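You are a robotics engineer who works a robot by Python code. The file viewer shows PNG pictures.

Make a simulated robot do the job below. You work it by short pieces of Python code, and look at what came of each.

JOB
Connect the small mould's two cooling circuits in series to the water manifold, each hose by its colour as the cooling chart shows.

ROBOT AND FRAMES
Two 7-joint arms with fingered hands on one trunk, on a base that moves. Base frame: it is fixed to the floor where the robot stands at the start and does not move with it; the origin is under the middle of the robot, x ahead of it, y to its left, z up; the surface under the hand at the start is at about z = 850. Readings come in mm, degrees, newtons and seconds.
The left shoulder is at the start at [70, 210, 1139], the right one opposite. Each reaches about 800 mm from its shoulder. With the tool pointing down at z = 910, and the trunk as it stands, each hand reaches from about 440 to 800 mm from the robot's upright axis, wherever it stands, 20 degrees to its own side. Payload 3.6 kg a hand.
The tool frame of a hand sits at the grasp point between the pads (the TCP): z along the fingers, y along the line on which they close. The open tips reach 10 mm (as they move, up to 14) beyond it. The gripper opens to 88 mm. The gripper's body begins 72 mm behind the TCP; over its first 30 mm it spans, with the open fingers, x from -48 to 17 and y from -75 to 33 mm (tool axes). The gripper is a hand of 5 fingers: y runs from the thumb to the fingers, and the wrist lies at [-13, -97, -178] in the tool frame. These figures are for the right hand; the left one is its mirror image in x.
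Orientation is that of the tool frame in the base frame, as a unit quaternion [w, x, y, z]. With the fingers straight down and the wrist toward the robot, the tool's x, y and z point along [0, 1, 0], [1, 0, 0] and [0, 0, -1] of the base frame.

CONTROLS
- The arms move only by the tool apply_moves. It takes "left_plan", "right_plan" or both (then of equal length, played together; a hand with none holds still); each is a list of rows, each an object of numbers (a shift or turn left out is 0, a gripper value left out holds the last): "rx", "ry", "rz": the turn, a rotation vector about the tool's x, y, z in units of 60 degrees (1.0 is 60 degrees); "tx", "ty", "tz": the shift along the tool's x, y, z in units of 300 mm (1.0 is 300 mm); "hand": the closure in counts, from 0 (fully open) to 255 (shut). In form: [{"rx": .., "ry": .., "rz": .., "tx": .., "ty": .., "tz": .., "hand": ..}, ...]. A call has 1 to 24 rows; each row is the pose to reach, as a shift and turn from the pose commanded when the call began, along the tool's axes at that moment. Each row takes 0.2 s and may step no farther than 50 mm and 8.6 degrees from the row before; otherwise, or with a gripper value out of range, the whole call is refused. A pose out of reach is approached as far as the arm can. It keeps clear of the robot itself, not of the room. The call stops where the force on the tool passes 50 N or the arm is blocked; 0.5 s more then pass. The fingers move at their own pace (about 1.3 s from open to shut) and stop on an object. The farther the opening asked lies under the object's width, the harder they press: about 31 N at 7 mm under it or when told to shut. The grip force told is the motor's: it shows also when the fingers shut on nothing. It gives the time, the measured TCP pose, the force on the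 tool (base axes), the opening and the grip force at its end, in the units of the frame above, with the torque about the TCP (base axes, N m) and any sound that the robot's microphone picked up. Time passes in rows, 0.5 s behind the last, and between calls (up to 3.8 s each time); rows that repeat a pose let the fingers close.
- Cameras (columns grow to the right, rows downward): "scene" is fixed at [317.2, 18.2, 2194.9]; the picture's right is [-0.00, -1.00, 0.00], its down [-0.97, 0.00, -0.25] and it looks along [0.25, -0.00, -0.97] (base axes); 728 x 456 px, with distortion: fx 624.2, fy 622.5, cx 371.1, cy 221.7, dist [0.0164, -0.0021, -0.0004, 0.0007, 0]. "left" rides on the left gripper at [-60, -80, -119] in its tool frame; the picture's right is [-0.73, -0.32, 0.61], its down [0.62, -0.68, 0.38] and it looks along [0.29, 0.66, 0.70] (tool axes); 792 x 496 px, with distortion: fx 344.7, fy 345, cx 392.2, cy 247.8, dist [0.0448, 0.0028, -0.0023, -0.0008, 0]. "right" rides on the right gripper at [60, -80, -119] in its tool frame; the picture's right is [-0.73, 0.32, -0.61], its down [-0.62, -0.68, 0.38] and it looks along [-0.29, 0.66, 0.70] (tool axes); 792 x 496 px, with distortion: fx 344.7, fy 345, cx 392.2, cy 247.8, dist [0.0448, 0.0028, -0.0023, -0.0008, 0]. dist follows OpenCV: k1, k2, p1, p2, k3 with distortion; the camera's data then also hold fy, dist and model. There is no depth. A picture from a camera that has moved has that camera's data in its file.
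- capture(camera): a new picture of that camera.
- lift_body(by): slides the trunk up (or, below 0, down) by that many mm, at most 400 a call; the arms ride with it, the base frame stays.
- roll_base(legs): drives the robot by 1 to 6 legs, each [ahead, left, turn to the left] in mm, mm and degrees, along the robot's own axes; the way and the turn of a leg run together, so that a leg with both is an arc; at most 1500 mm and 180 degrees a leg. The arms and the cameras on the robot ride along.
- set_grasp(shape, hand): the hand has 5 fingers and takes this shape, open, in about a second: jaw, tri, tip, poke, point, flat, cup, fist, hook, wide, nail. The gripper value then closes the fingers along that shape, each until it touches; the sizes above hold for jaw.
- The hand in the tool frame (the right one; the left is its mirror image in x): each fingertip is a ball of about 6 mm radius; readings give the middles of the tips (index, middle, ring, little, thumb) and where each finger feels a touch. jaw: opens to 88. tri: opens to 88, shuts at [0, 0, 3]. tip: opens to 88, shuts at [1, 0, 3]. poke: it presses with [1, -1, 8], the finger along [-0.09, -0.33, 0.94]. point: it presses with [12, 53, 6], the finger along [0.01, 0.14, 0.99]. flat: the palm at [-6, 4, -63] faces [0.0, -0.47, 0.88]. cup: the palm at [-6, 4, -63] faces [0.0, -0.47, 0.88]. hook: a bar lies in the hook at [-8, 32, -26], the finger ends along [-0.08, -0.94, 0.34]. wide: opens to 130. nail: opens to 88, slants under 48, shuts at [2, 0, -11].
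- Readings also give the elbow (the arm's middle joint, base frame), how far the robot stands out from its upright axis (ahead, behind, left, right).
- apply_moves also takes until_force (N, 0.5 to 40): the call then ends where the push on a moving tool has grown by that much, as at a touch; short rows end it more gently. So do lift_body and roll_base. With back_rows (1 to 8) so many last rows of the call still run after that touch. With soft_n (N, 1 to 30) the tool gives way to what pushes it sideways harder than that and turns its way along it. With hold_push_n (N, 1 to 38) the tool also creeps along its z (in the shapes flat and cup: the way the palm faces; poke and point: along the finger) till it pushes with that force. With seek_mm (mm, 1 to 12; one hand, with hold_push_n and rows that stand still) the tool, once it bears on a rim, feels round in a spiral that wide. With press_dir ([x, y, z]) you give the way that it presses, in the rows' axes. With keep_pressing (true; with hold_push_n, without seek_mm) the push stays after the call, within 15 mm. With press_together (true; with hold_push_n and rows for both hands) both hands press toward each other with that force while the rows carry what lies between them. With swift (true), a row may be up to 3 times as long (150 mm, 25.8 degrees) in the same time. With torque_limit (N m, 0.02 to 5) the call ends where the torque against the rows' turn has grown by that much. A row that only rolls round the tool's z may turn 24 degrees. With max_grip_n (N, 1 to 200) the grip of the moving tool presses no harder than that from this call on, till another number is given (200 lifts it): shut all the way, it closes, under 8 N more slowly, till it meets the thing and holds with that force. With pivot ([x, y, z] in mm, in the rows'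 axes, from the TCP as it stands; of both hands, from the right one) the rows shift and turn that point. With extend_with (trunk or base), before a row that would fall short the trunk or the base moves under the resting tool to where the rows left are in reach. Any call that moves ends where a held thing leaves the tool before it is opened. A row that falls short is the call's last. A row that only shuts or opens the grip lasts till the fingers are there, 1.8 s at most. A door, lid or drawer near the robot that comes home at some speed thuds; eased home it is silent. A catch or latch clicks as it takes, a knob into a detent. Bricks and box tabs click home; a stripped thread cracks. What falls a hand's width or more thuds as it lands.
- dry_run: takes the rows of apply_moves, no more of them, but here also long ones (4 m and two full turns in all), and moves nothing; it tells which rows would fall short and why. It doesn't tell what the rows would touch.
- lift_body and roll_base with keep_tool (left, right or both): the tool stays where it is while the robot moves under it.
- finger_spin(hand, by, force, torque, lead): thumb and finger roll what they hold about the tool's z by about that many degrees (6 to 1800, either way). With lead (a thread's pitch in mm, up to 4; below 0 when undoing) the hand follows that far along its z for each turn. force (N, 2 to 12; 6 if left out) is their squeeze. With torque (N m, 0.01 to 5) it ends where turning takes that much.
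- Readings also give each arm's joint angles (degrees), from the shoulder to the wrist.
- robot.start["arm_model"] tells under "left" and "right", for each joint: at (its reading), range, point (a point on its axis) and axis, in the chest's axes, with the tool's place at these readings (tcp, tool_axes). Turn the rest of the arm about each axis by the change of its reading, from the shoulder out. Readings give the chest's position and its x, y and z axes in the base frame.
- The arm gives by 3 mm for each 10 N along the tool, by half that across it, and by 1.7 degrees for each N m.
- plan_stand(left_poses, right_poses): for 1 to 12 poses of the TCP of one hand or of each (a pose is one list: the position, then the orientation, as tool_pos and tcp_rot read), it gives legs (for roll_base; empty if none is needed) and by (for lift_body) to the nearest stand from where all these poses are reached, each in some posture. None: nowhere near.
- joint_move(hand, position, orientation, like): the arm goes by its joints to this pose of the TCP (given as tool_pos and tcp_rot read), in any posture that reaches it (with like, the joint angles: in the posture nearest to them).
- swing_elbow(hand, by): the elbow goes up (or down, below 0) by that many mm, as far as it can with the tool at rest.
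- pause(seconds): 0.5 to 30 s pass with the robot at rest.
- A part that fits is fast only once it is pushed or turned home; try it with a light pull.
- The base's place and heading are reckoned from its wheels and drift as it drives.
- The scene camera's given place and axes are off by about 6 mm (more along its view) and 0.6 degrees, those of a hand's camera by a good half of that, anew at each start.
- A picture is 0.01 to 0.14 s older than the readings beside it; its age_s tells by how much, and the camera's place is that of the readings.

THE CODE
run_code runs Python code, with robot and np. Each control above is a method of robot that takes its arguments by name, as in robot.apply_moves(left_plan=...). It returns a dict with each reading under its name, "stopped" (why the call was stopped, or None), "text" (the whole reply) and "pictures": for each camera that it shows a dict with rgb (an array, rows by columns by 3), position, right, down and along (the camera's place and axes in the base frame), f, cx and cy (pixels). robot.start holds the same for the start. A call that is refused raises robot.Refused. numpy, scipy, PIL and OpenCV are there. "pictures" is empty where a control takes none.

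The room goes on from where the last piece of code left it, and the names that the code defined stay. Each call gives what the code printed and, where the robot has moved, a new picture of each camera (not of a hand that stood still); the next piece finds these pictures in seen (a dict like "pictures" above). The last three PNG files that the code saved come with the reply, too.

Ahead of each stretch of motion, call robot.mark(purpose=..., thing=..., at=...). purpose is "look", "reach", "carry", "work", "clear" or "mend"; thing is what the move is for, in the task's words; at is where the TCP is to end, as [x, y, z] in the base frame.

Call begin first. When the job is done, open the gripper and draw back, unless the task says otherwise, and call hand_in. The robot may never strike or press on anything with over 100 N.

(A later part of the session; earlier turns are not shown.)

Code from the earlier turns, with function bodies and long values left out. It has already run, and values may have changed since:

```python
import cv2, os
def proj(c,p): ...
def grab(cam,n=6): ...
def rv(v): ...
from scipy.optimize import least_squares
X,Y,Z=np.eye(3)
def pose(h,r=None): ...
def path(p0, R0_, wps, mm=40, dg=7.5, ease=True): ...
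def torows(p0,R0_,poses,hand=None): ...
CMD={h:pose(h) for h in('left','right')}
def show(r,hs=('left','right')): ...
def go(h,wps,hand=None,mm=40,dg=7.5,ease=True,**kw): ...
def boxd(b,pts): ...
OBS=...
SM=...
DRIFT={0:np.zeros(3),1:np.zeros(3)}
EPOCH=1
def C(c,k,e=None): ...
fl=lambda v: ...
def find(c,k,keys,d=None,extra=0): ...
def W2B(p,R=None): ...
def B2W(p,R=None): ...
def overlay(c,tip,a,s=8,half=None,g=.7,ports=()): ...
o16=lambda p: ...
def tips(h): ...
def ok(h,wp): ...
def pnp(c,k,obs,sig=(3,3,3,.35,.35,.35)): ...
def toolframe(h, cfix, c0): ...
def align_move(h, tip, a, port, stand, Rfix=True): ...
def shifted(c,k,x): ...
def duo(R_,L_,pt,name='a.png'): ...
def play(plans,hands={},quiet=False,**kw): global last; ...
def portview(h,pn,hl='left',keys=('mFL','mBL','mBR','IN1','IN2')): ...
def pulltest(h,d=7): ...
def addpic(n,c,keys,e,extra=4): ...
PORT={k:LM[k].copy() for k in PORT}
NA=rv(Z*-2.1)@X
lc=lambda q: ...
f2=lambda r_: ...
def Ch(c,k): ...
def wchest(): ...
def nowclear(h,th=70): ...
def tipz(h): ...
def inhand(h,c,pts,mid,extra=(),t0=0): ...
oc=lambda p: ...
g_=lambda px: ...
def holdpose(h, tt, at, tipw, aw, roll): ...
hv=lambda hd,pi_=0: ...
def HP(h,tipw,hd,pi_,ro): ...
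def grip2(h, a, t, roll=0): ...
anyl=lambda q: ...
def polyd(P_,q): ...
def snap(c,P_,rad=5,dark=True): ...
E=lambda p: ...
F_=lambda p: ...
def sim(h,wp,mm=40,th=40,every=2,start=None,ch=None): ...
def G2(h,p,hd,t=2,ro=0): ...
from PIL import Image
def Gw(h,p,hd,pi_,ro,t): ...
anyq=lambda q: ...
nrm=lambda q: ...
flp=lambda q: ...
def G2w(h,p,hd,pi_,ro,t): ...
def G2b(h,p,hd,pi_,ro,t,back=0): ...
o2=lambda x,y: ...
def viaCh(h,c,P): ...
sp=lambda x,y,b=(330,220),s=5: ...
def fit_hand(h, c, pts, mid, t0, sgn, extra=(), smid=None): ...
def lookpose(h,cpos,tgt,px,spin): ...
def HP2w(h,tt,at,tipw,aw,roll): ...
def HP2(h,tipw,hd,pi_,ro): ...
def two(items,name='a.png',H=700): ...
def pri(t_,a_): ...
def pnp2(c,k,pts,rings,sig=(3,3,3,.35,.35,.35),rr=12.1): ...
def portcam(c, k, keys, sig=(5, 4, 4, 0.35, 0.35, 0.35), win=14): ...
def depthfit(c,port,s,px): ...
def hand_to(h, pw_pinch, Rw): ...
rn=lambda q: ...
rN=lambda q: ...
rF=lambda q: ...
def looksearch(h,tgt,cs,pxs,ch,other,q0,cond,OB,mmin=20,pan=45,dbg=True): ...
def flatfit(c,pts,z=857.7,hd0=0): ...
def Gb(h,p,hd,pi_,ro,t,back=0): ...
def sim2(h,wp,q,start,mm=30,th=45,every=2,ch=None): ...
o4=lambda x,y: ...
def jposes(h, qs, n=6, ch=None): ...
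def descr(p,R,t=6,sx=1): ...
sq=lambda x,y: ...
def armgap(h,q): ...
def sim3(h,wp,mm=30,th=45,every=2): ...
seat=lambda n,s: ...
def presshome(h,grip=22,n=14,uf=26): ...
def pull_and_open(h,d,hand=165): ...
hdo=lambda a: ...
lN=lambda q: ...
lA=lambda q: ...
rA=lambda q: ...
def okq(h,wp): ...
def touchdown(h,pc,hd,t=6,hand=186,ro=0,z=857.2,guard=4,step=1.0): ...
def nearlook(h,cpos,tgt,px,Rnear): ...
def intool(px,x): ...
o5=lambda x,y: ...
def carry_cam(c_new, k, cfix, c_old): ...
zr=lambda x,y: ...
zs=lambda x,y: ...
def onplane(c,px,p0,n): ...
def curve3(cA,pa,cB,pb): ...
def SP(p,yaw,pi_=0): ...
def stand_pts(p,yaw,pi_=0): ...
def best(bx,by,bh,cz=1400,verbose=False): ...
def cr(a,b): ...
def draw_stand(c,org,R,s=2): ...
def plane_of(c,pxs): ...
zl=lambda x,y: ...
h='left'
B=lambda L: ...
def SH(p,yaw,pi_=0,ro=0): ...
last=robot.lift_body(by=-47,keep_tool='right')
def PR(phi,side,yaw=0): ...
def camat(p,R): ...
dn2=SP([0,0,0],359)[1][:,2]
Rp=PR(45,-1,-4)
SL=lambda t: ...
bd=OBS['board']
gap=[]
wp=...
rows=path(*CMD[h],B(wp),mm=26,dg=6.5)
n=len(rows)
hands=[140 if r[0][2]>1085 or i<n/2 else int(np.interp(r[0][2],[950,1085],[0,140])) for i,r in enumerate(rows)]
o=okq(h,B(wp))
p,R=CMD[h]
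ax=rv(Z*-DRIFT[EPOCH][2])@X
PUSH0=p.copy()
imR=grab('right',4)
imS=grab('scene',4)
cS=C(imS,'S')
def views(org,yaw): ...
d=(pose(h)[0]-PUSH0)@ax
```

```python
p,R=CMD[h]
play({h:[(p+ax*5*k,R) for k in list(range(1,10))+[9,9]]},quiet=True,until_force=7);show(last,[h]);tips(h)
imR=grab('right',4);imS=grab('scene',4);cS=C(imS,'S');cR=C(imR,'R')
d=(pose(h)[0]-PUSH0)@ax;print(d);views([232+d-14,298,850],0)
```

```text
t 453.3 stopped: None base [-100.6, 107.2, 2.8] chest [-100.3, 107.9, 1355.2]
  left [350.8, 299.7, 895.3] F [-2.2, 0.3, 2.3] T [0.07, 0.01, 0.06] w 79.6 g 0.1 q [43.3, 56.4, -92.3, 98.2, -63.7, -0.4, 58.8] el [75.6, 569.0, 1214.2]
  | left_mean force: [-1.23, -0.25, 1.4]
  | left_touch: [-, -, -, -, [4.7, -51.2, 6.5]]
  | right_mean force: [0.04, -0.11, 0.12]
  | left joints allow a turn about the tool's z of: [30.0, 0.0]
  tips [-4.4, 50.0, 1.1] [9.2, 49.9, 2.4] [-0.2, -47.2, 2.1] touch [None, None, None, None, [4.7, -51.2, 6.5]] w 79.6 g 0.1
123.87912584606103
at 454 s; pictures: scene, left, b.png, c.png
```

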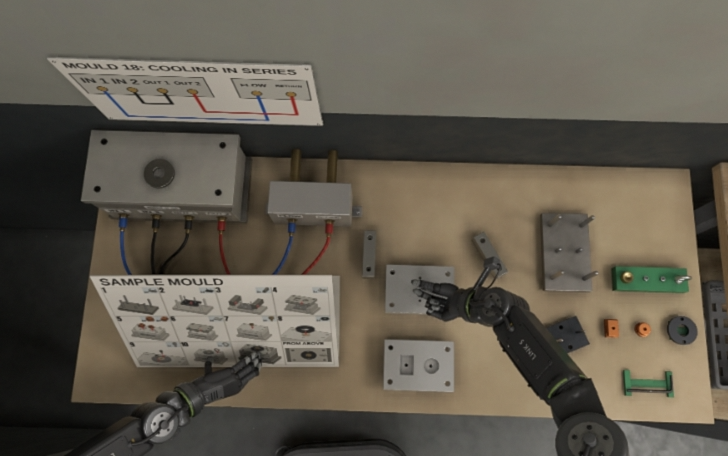

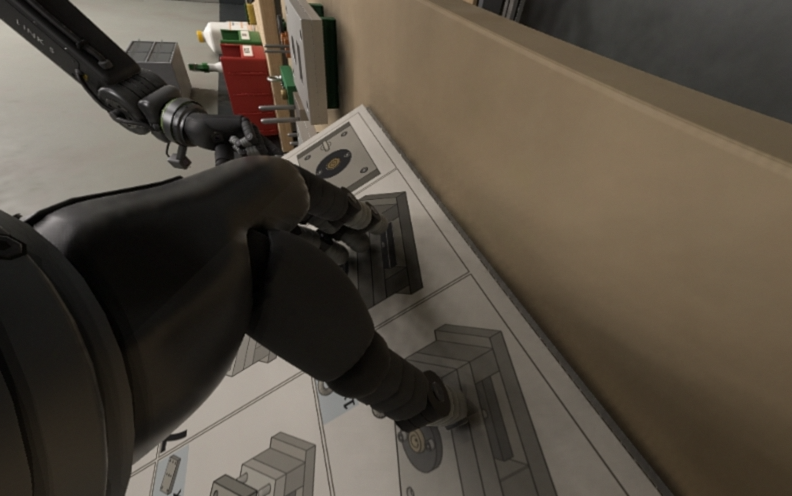

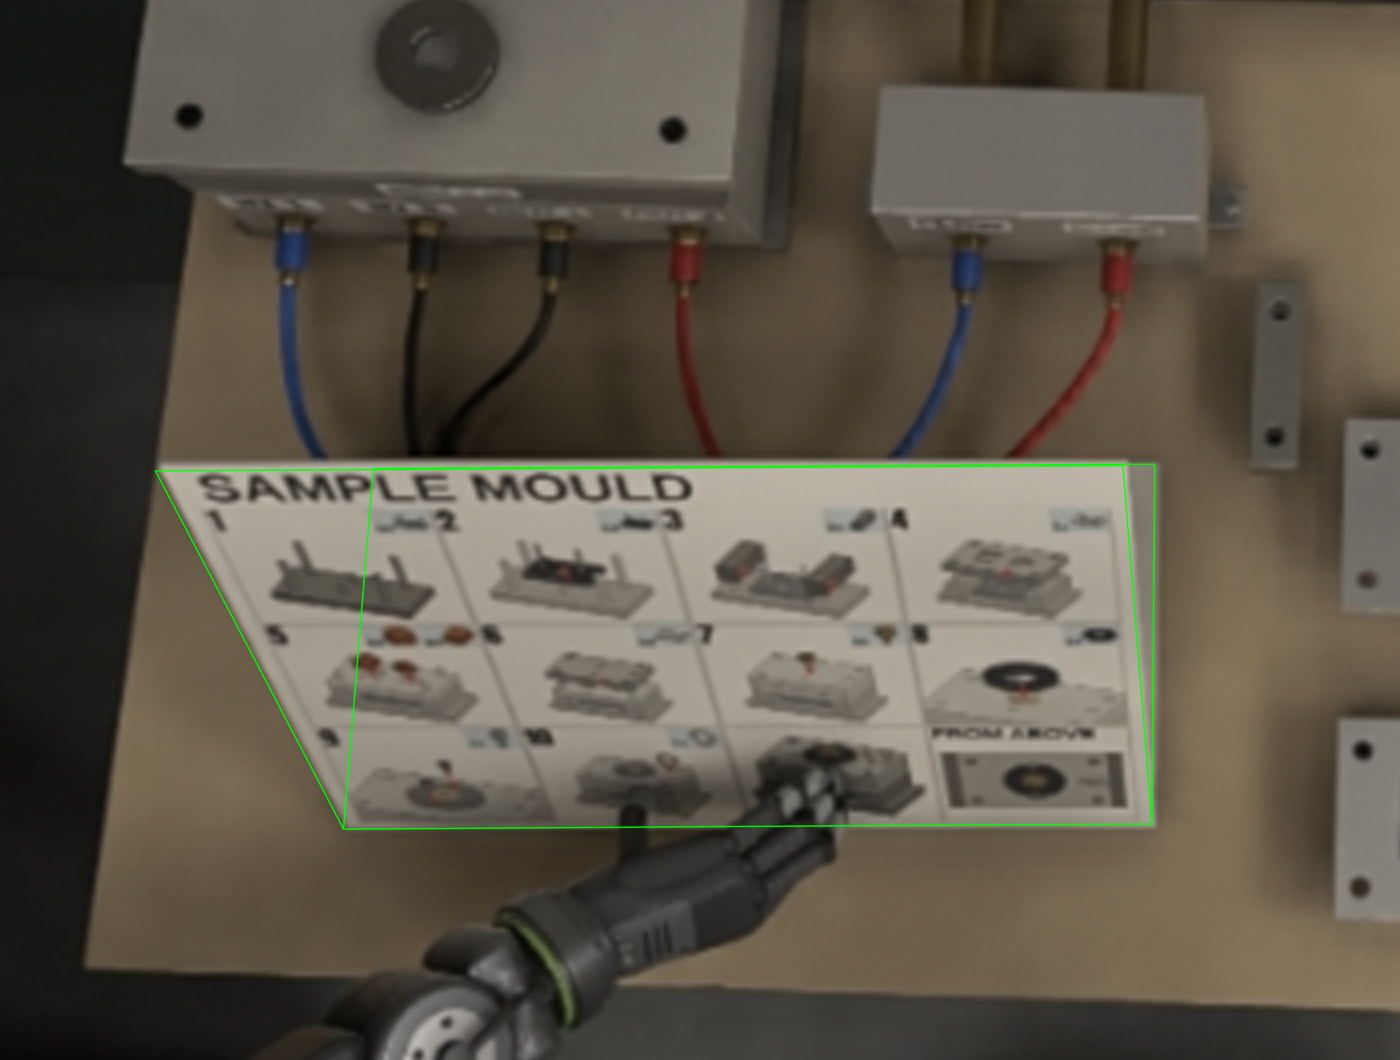

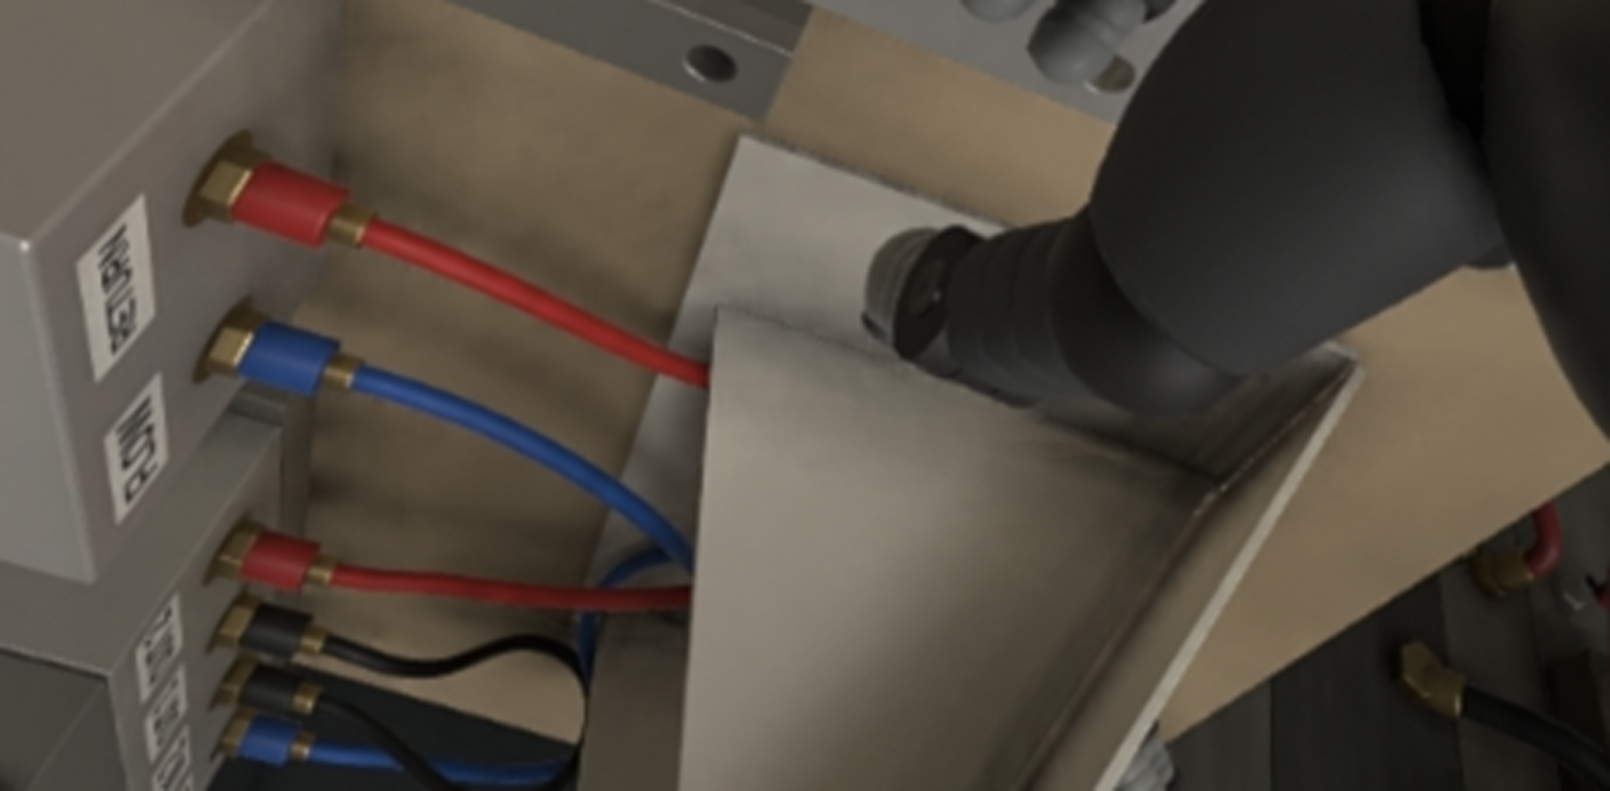

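```python
S00=robot.start['pictures']['scene'];c00=C(S00,'S')
Image.fromarray(draw_stand(c00,np.array([430,292,850.]),rv(Z*3.8),4)[640:1700,200:1600]).save('a.png')
p,R=CMD[h];print(robot.dry_run(left_plan=torows(p,R,[(p+ax*5*k,R) for k in range(1,12)]))['text']);sim3(h,[(p+ax*55,R)],mm=12,every=1)
```

```text
every row is in reach
left fingertips at the last pose, as now bent (base frame): [[401.0, 250.0, 891.0], [411.0, 249.0, 900.0], [419.0, 248.0, 912.0], [417.0, 251.0, 933.0], [409.0, 345.0, 894.0]]
[357. 299. 897.] [ 42.  55. -89.  96. -64.   1.  58.] 0 {'board': (-37, 'hand')} (305, 'upper', 'upper')
[368. 299. 897.] [ 42.  54. -87.  94. -63.   3.  58.] 0 {'board': (-32, 'hand')} (305, 'upper', 'upper')
[379. 299. 897.] [ 41.  53. -86.  92. -63.   5.  57.] 0 {'board': (-28, 'wrist')} (305, 'upper', 'upper')
[390. 299. 897.] [ 41.  51. -84.  90. -62.   7.  56.] 0 {'board': (-37, 'wrist')} (305, 'upper', 'upper')
[401. 300. 897.] [ 41.  50. -82.  87. -62.   9.  55.] 0 {'board': (-39, 'wrist')} (305, 'upper', 'upper')
[407. 300. 897.] [ 41.  49. -82.  86. -61.  10.  55.] 0 {'board': (-34, 'wrist')} (305, 'upper', 'upper')
at 456 s; pictures: scene, a.png
```

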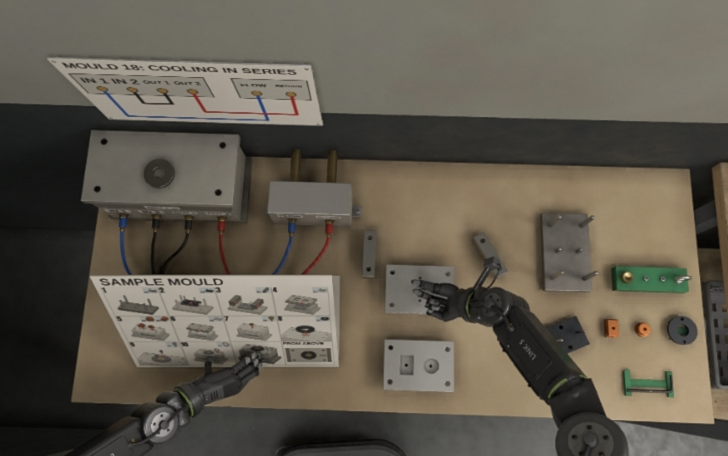

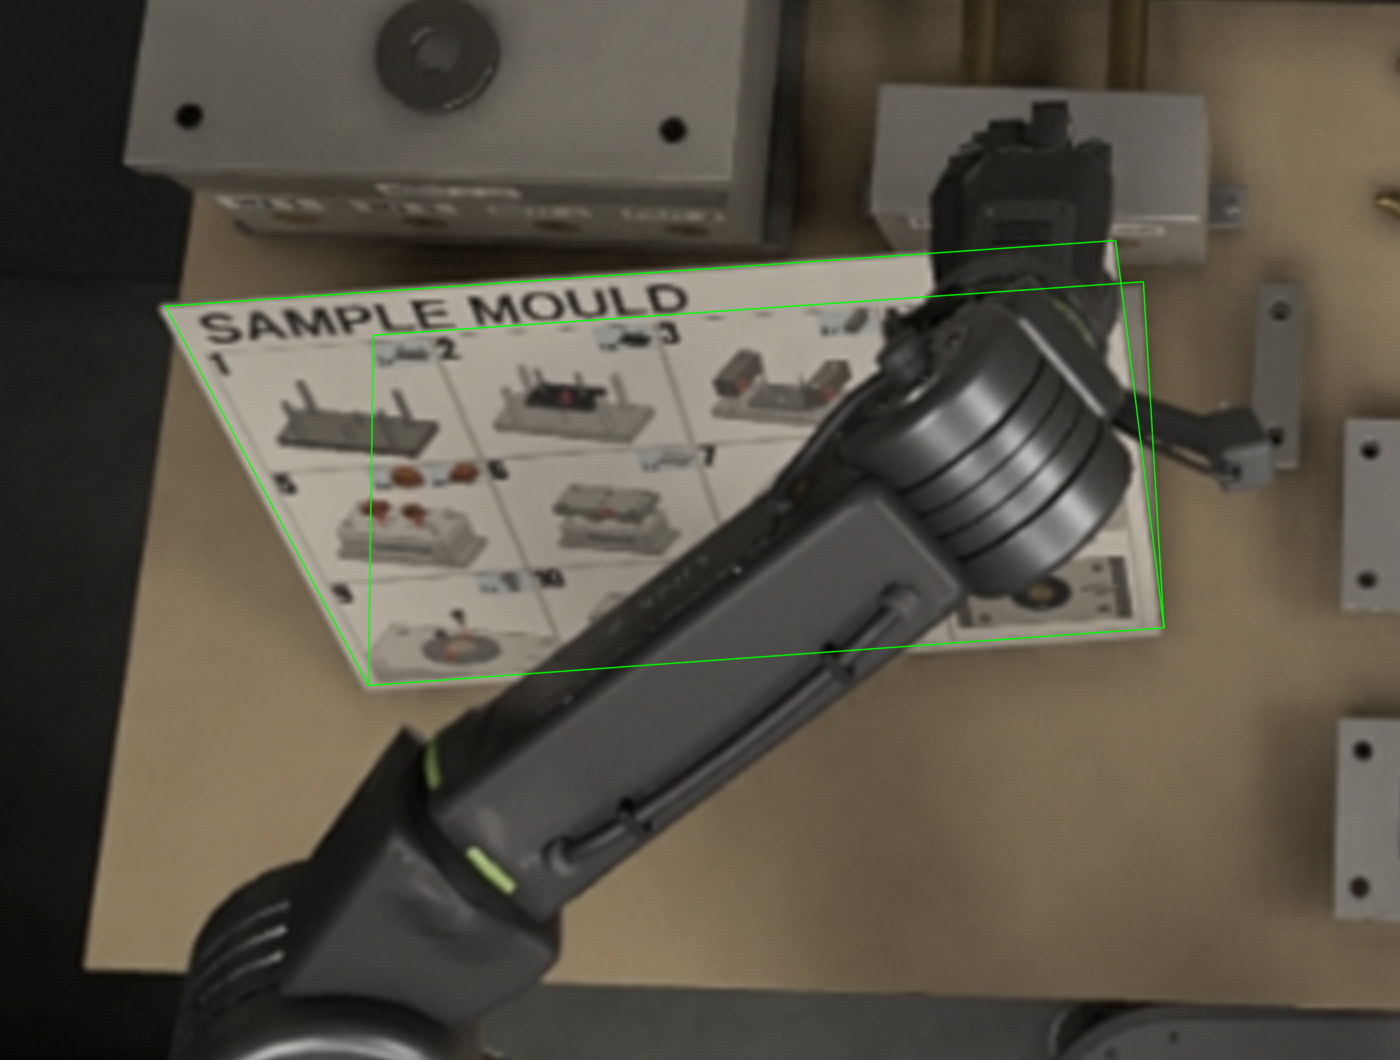

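```python
p,R=CMD[h]
ps=[(p+ax*5*k,rv(Z*4*min(1,k/5))@R) for k in list(range(1,7))+[6,6]]
o=okq(h,ps);print(o)
if o[0]:
    play({h:ps},quiet=True,until_force=7);show(last,[h]);tips(h)
    imR=grab('right',4);imS=grab('scene',4);cS=C(imS,'S');cR=C(imR,'R')
    d=(pose(h)[0]-PUSH0)@ax;print(d);views([232+d-14,296,850],2.5)
```

```text
(True, 'every row is in reach')
t 460.1 stopped: None base [-100.6, 107.2, 2.8] chest [-100.6, 107.8, 1355.2]
  left [380.0, 299.1, 895.8] F [-1.2, -0.5, 1.2] T [-0.01, 0.0, -0.04] w 88.0 g 0.1 q [49.5, 52.9, -98.1, 94.3, -59.3, -3.7, 60.4] el [100.6, 558.5, 1215.7]
  | left_mean force: [-1.8, -0.75, 1.18]
  | left_touch: [-, [13.2, 54.5, 9.3], -, -, [1.5, -50.9, 7.2]]
  | right_mean force: [0.14, 0.21, 0.06]
  | left joints allow a turn about the tool's z of: [30.0, -180.0]
  tips [-4.4, 50.0, 1.1] [9.0, 51.0, 3.0] [-0.4, -49.8, 1.4] touch [None, [13.2, 54.5, 9.3], None, None, [1.5, -50.9, 7.2]] w 88.0 g 0.1
153.07688046687622
at 460 s; pictures: scene, left, b.png, c.png
```

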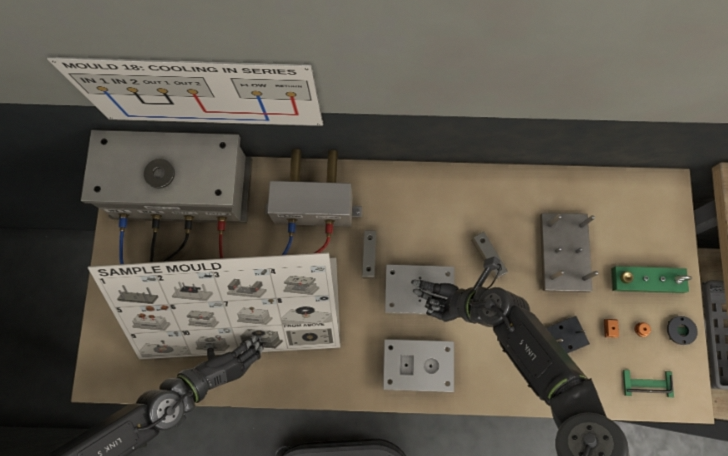

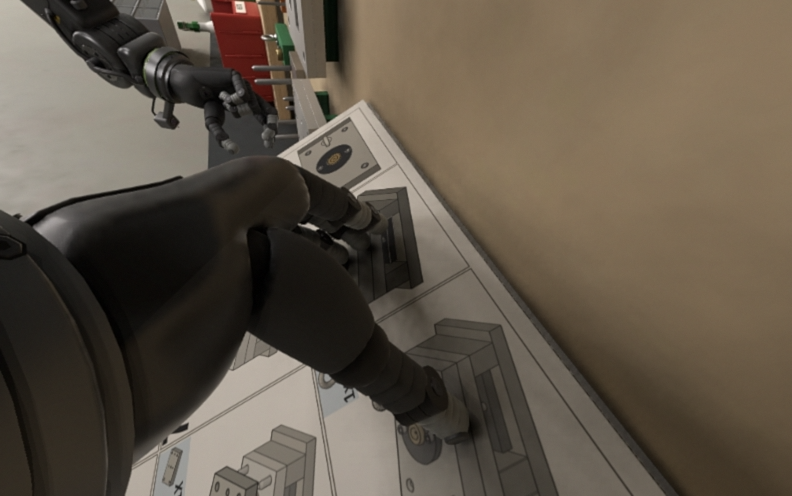

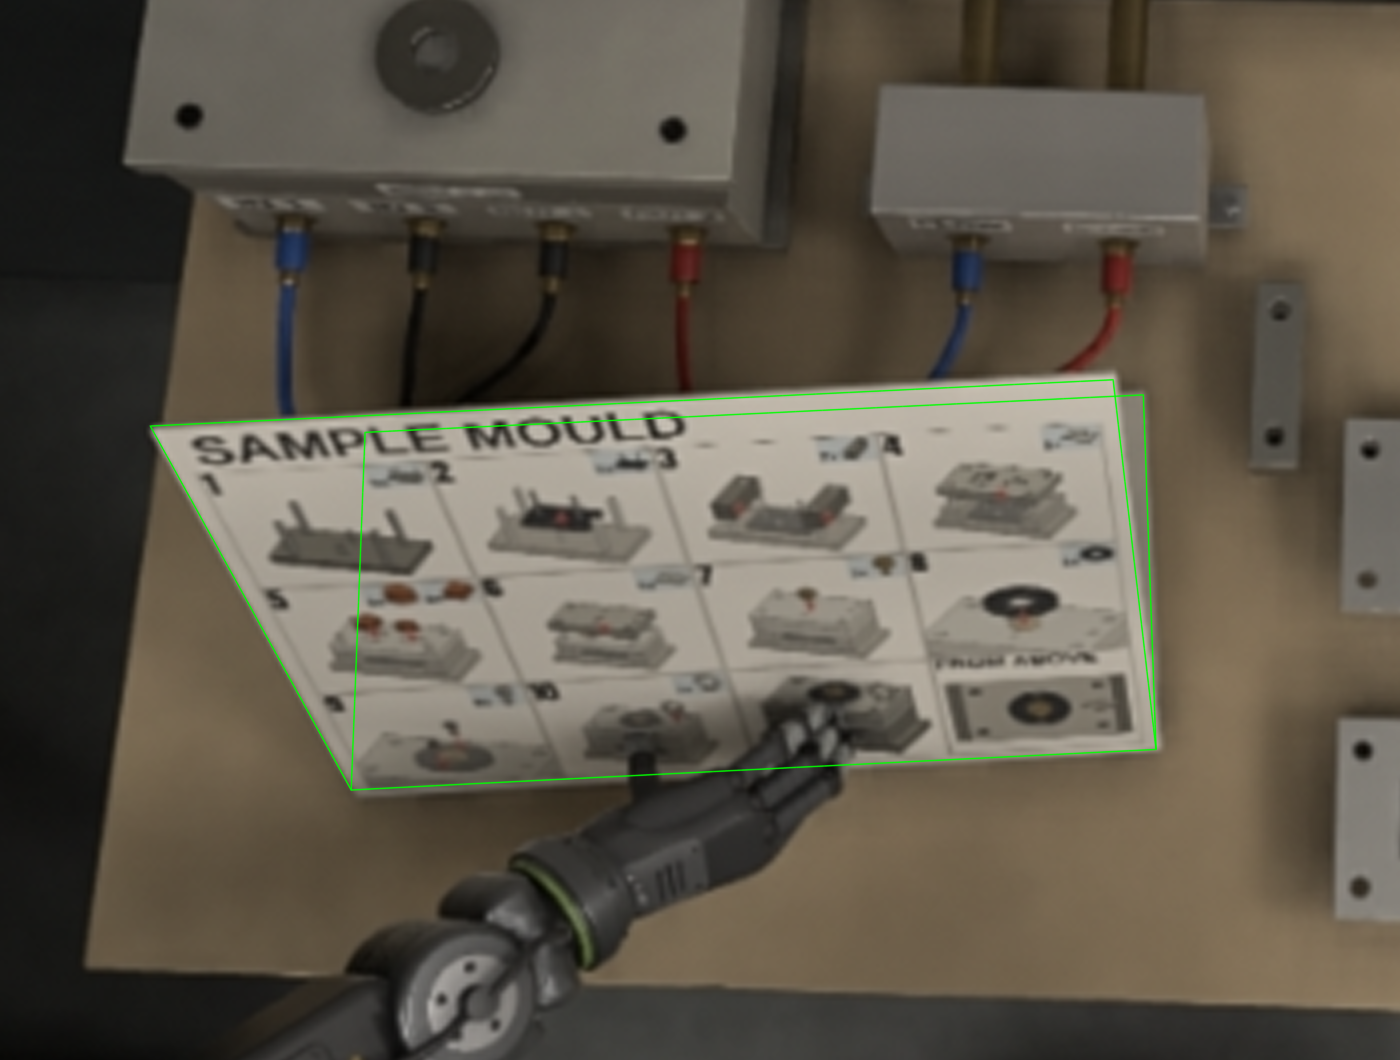

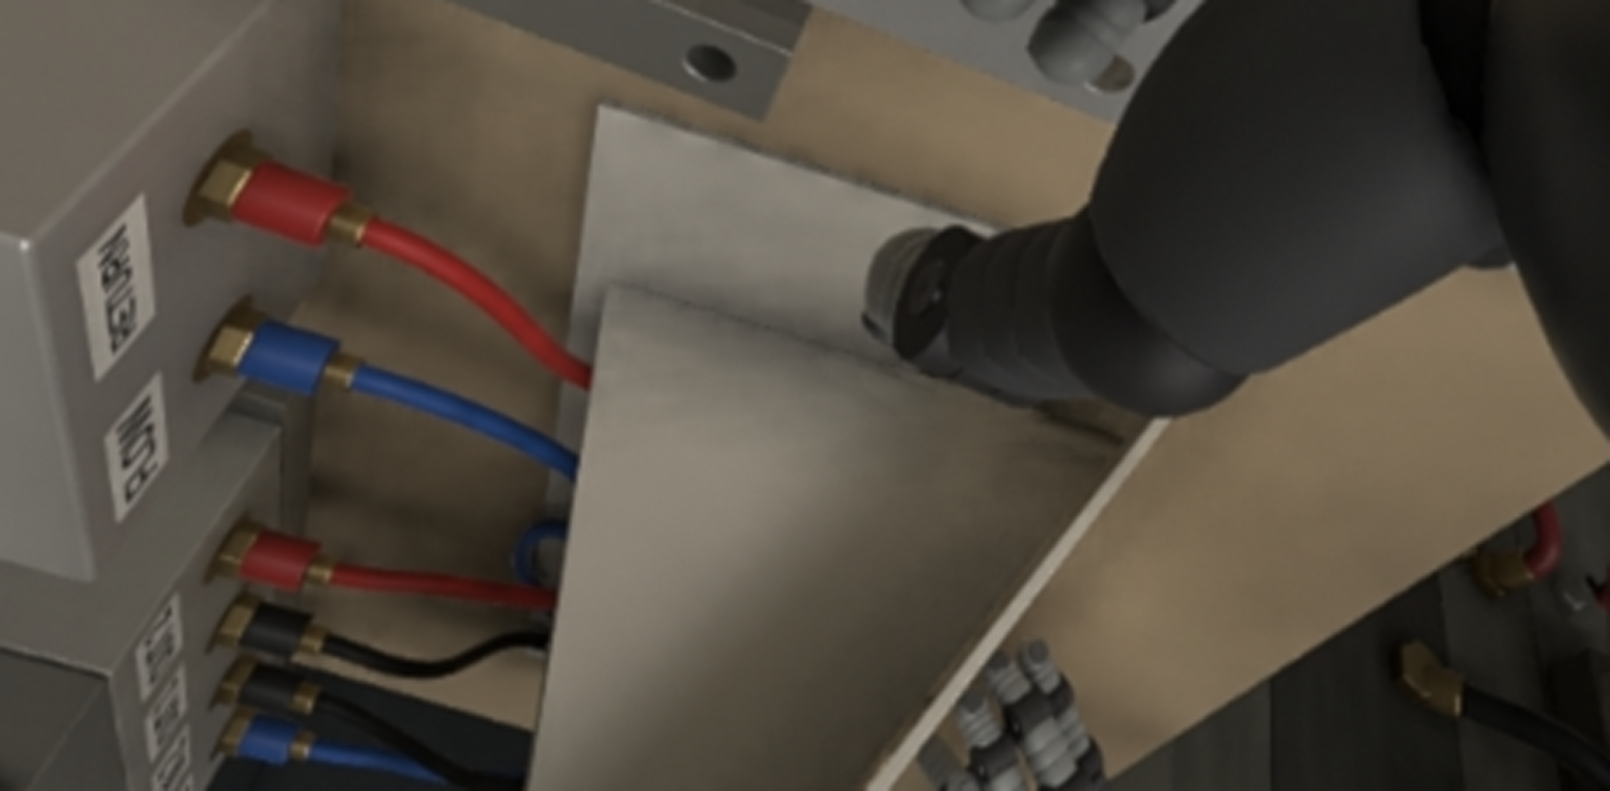

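```python
p,R=CMD[h]
ps=[(p+ax*d_,R) for d_ in(4,8,12,16,20,23,23,23)]
play({h:ps},quiet=True,until_force=6);show(last,[h]);tips(h)
imR=grab('right',4);imS=grab('scene',6);cS=C(imS,'S');cR=C(imR,'R')
d=(pose(h)[0]-PUSH0)@ax;print(d);views([232+d-14.5,295,850],2.8)
```

```text
t 462.7 stopped: None base [-100.6, 107.2, 2.8] chest [-100.4, 107.9, 1355.2]
  left [403.7, 300.5, 896.6] F [-2.1, 0.4, 1.4] T [0.06, -0.05, 0.09] w 81.5 g 0.1 q [49.5, 50.5, -95.4, 89.7, -59.1, -0.7, 60.6] el [110.9, 548.2, 1210.4]
  | left_mean force: [-2.51, 0.3, 2.35]
  | left_touch: [-, [12.7, 51.7, 8.9], -, -, [4.2, -54.0, 6.6]]
  | right_mean force: [-0.08, 0.09, -0.02]
  | left joints allow a turn about the tool's z of: [40.0, -90.0]
  tips [-4.4, 50.0, 1.1] [9.3, 49.7, 2.9] [-0.4, -49.8, 1.4] touch [None, [12.7, 51.7, 8.9], None, None, [4.2, -54.0, 6.6]] w 81.5 g 0.1
176.78157243562683
at 463 s; pictures: scene, left, b.png, c.png
```

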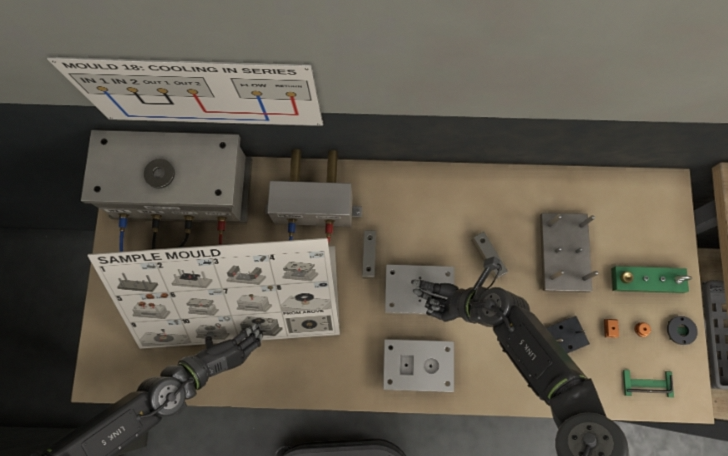

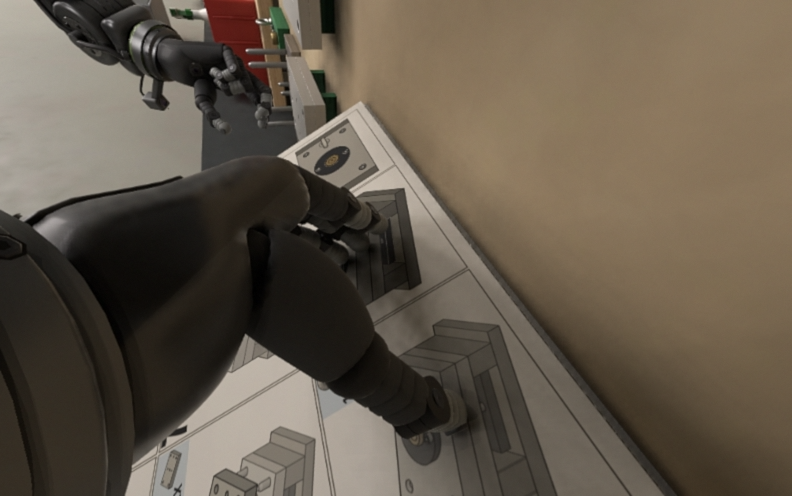

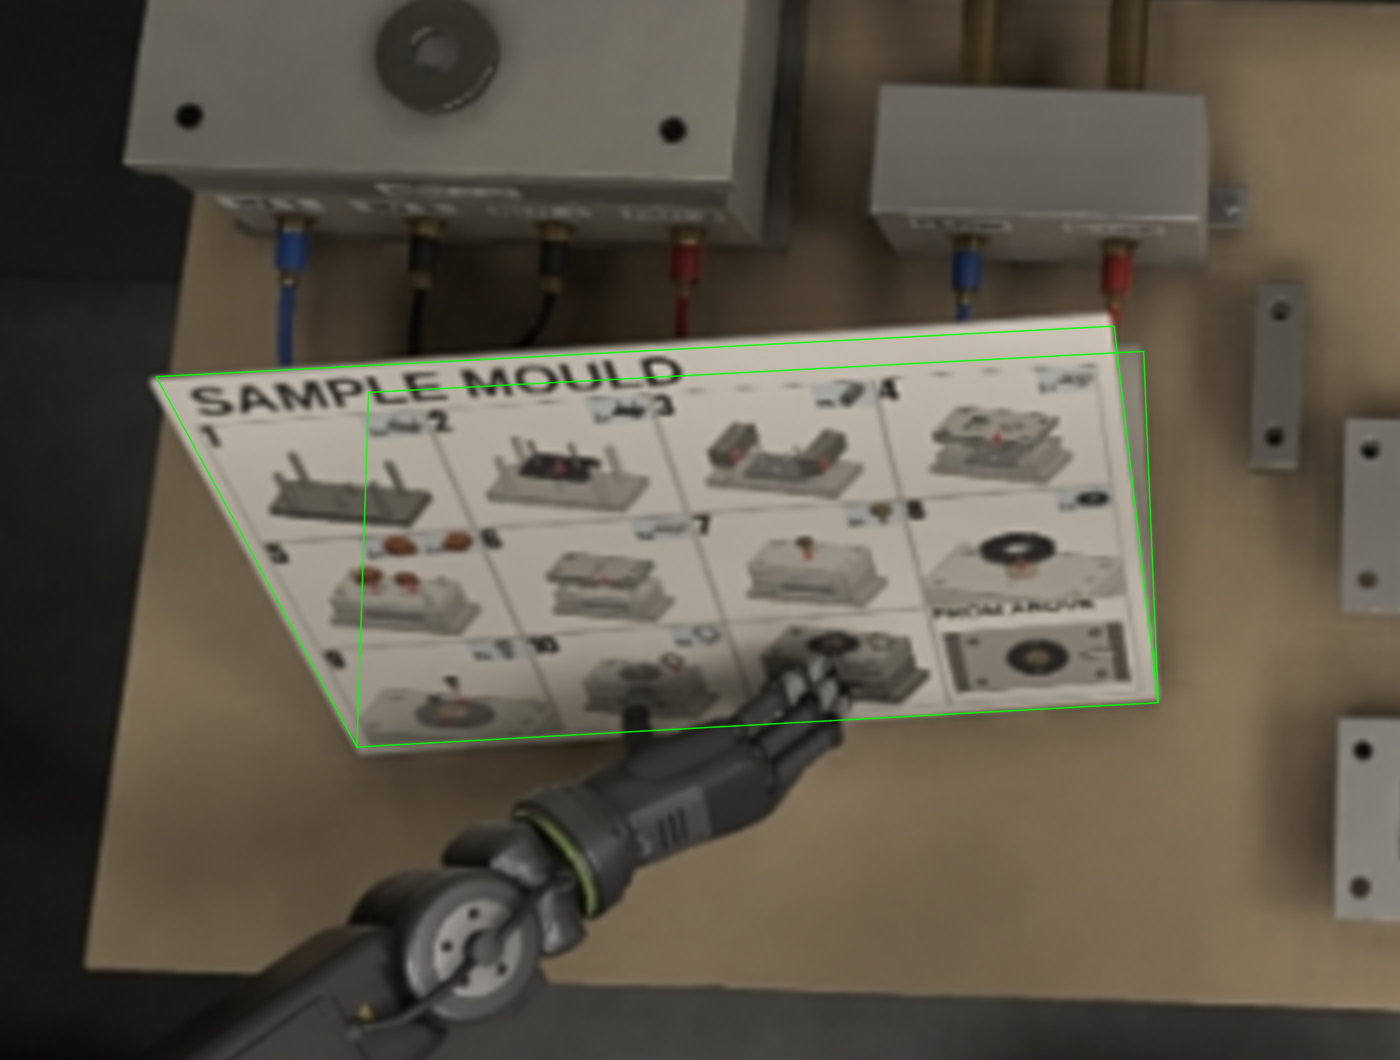

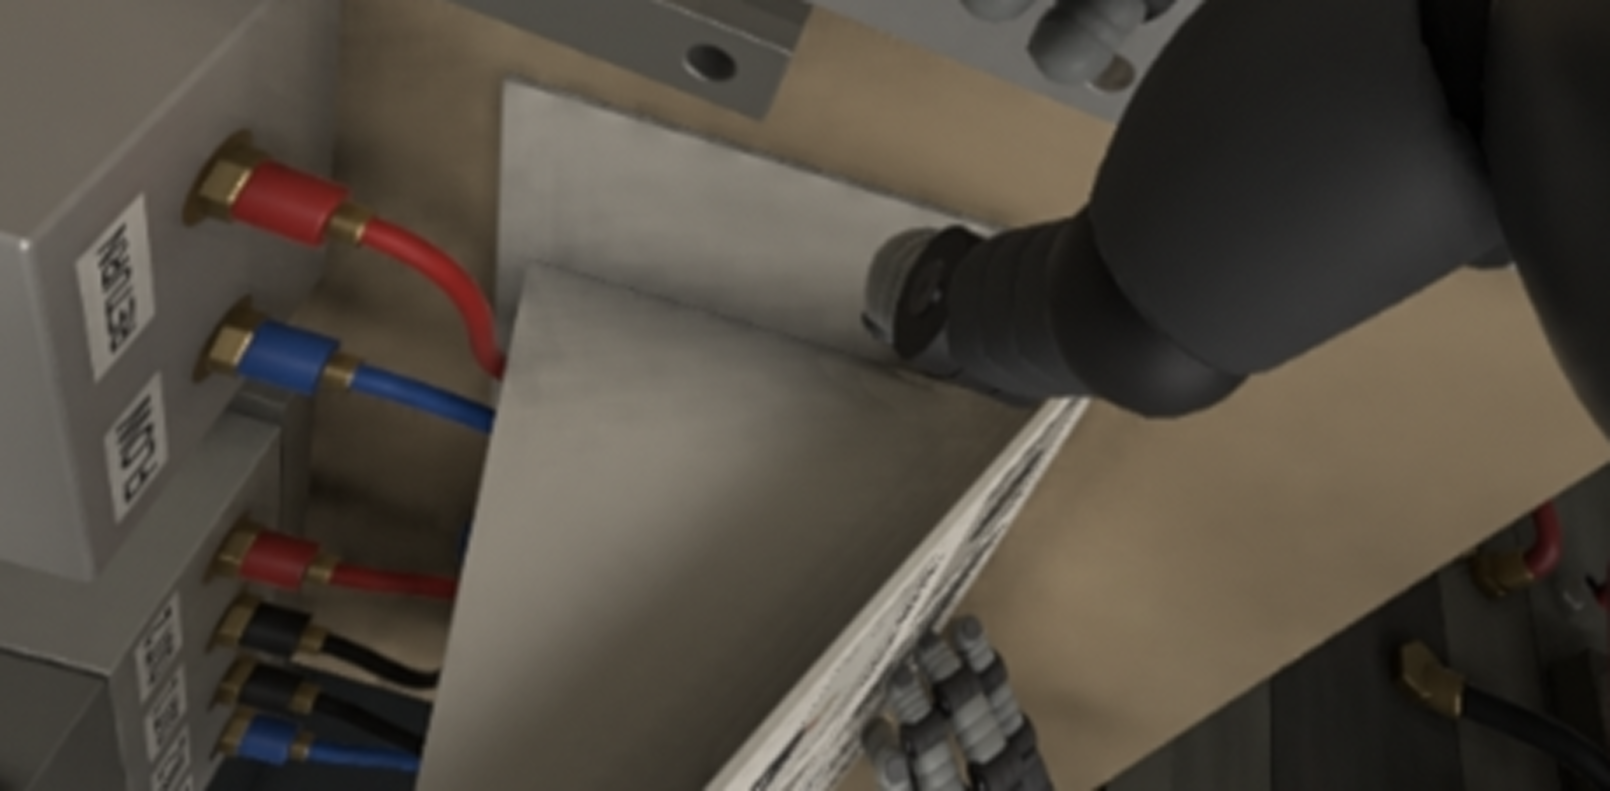

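```python
zb=lambda x,y:np.array([(x+200+.5)/4-.5,(y+640+.5)/4-.5])
def fit2(obs,x0):
    f=lambda x:np.concatenate([proj(c,np.r_[x[:2],850]+rv(Z*x[2])@np.array(SM[k]))-px for k,c,px in obs]);s=least_squares(f,x0);print(s.x.round(1),np.abs(s.fun).max().round(1));return s.x
x_0=fit2([('TL',c00,zb(160,305)),('FL',c00,zb(365,690)),('FR',c00,zb(1162,635))],[430,292,3.8])
x_1=fit2([('TL',cS,zb(150,378)),('FL',cS,zb(357,753)),('FR',cS,zb(1158,702))],[394,295,3])
p,R=CMD[h];w=[(p-ax*20+Z*6,R),(p-ax*75+Z*70,R)]
o=okq(h,w);print(o)
if o[0]:
    robot.mark(purpose='clear',thing='card stand',at=fl(w[-1][0]))
    go(h,w,mm=14,quiet=True);show(last,[h])
    imR=grab('right',6);imS=grab('scene',6);cS=C(imS,'S');cR=C(imR,'R');views([x_1[0],x_1[1],850],x_1[2])
```

```text
[427.6 293.8   3.5] 0.8
[393.5 295.4   3.2] 0.7
(True, 'every row is in reach')
t 467.9 stopped: None base [-100.6, 107.2, 2.8] chest [-98.9, 108.6, 1353.8]
  left [327.8, 298.4, 966.4] F [0.4, 0.3, 0.1] T [-0.02, -0.01, 0.02] w 82.8 g 0.0 q [76.1, 61.0, -127.0, 116.6, -41.3, -16.9, 50.5] el [102.2, 588.3, 1297.3]
  | left joints allow a turn about the tool's z of: [20.0, -190.0]
at 468 s; pictures: scene, left, b.png, c.png
```

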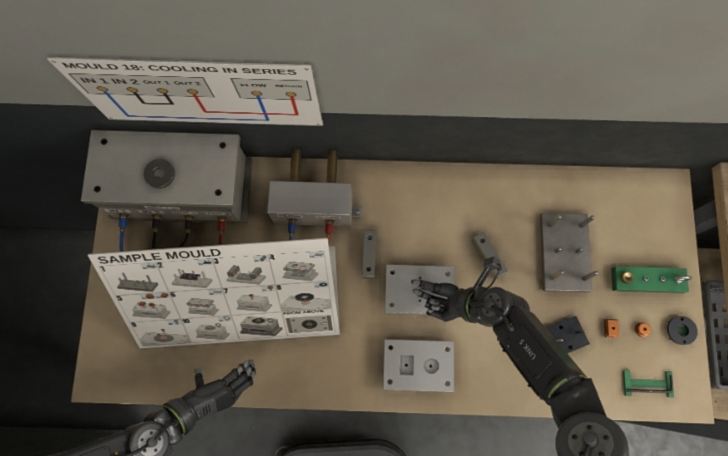

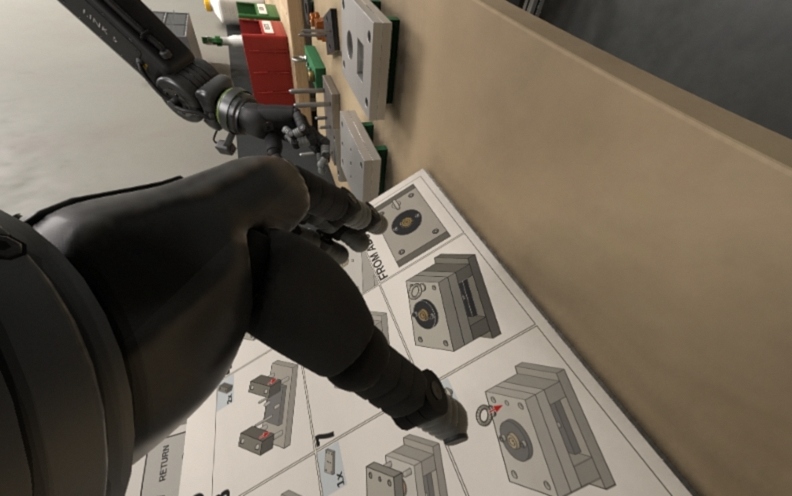

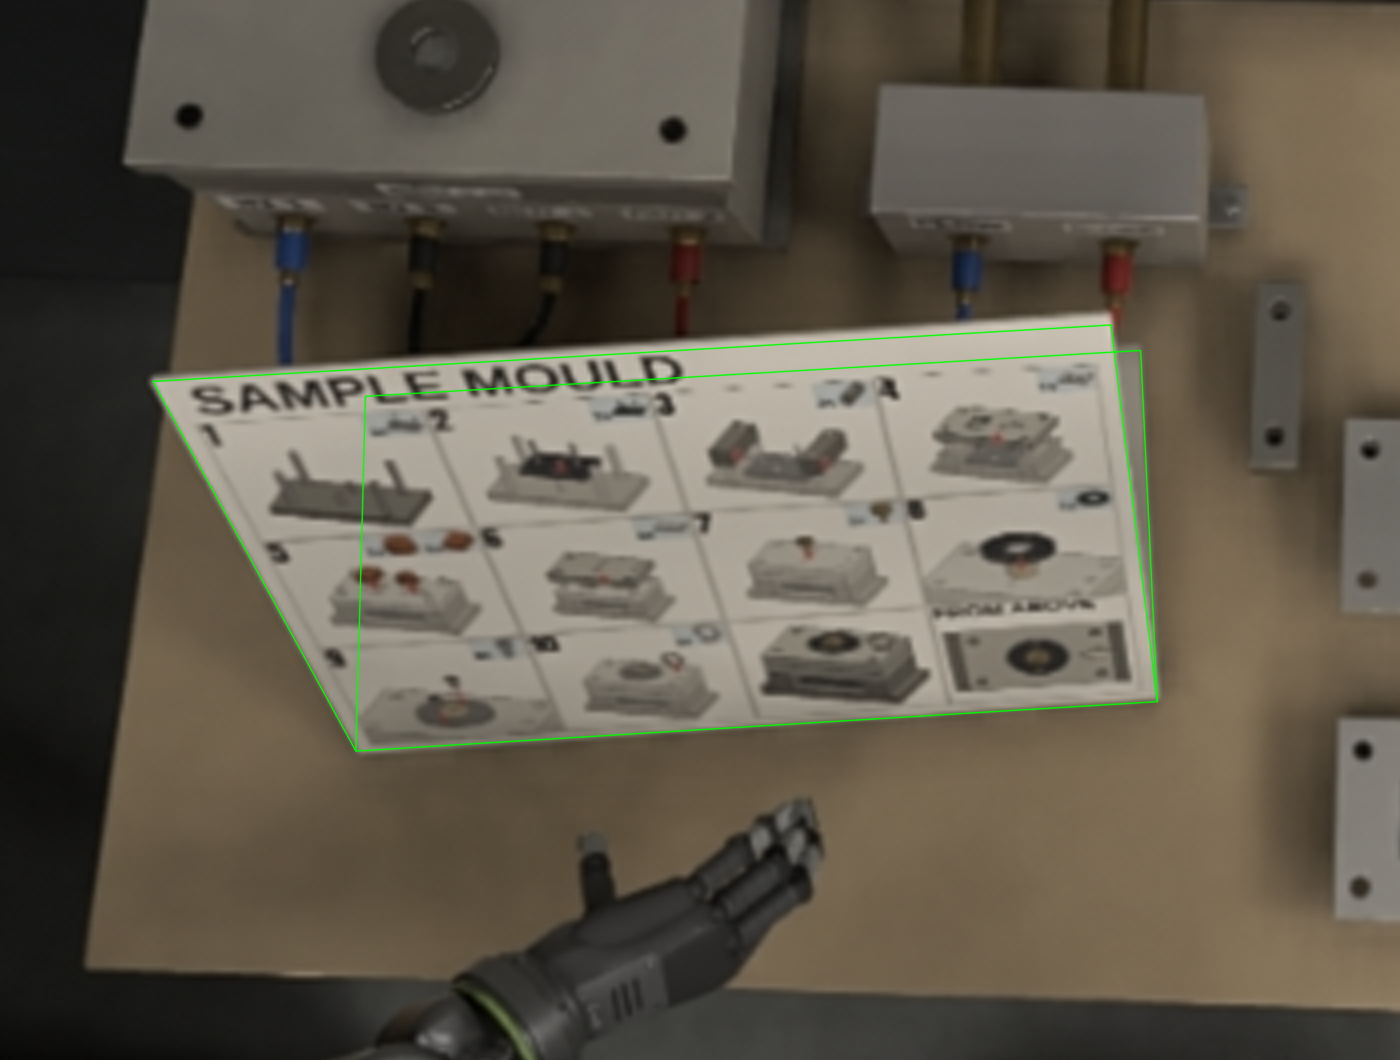

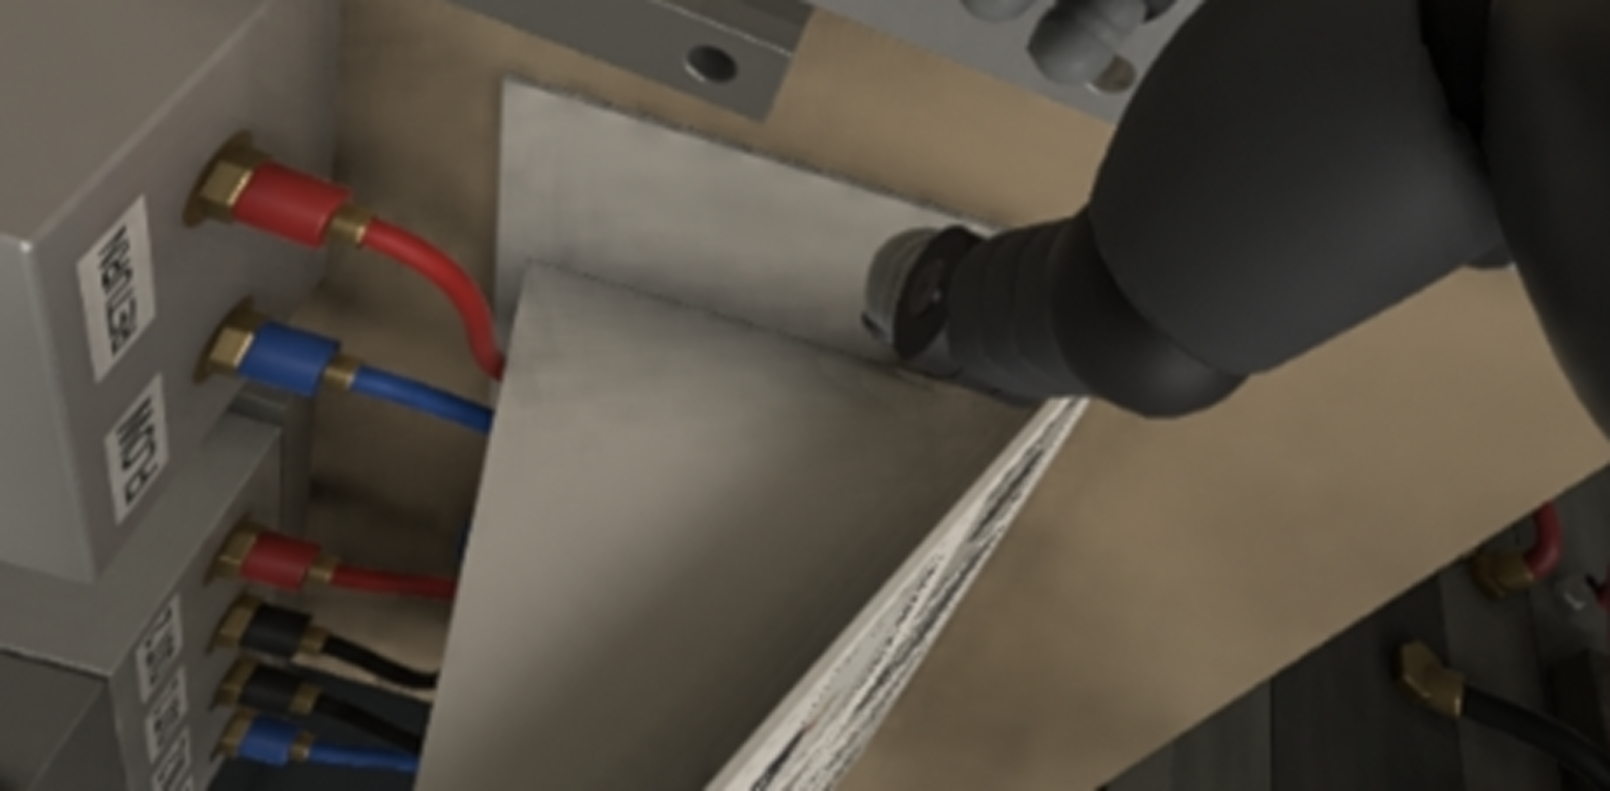

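```python
imR=grab('right',10)
pts=[(o[0],o[3]) for o in find(imR,'R',['sp1','sp2','p1'])];cR=pnp2(imR,'R',pts,[])
ims=[cv2.resize(overlay(cR,seat(n,0),NA,ports=[PORT[n]],g=.55),(560,560),interpolation=cv2.INTER_AREA) for n in['RET','FLOW','OUT2','OUT1','IN2','IN1']]
Image.fromarray(np.vstack([np.hstack(ims[:3]),np.hstack(ims[3:])])).save('a.png')
two([(imR,(140,295,230,496),.6)],'c.png',1400)
s0=robot.start['pictures']['scene']['rgb']
Image.fromarray(np.vstack([cv2.resize(s0[150:430,340:],None,fx=3,fy=3,interpolation=cv2.INTER_CUBIC),cv2.resize(imS['rgb'][150:430,340:],None,fx=3,fy=3,interpolation=cv2.INTER_CUBIC)])).save('b.png')
```

```text
R shift [-1.63, -2.02, 0.44, 0.11, -0.0, -0.08] res [ 0.   0.  -0.5  0.2  0.5 -0.2]
at 468 s; pictures: a.png, c.png, b.png
```

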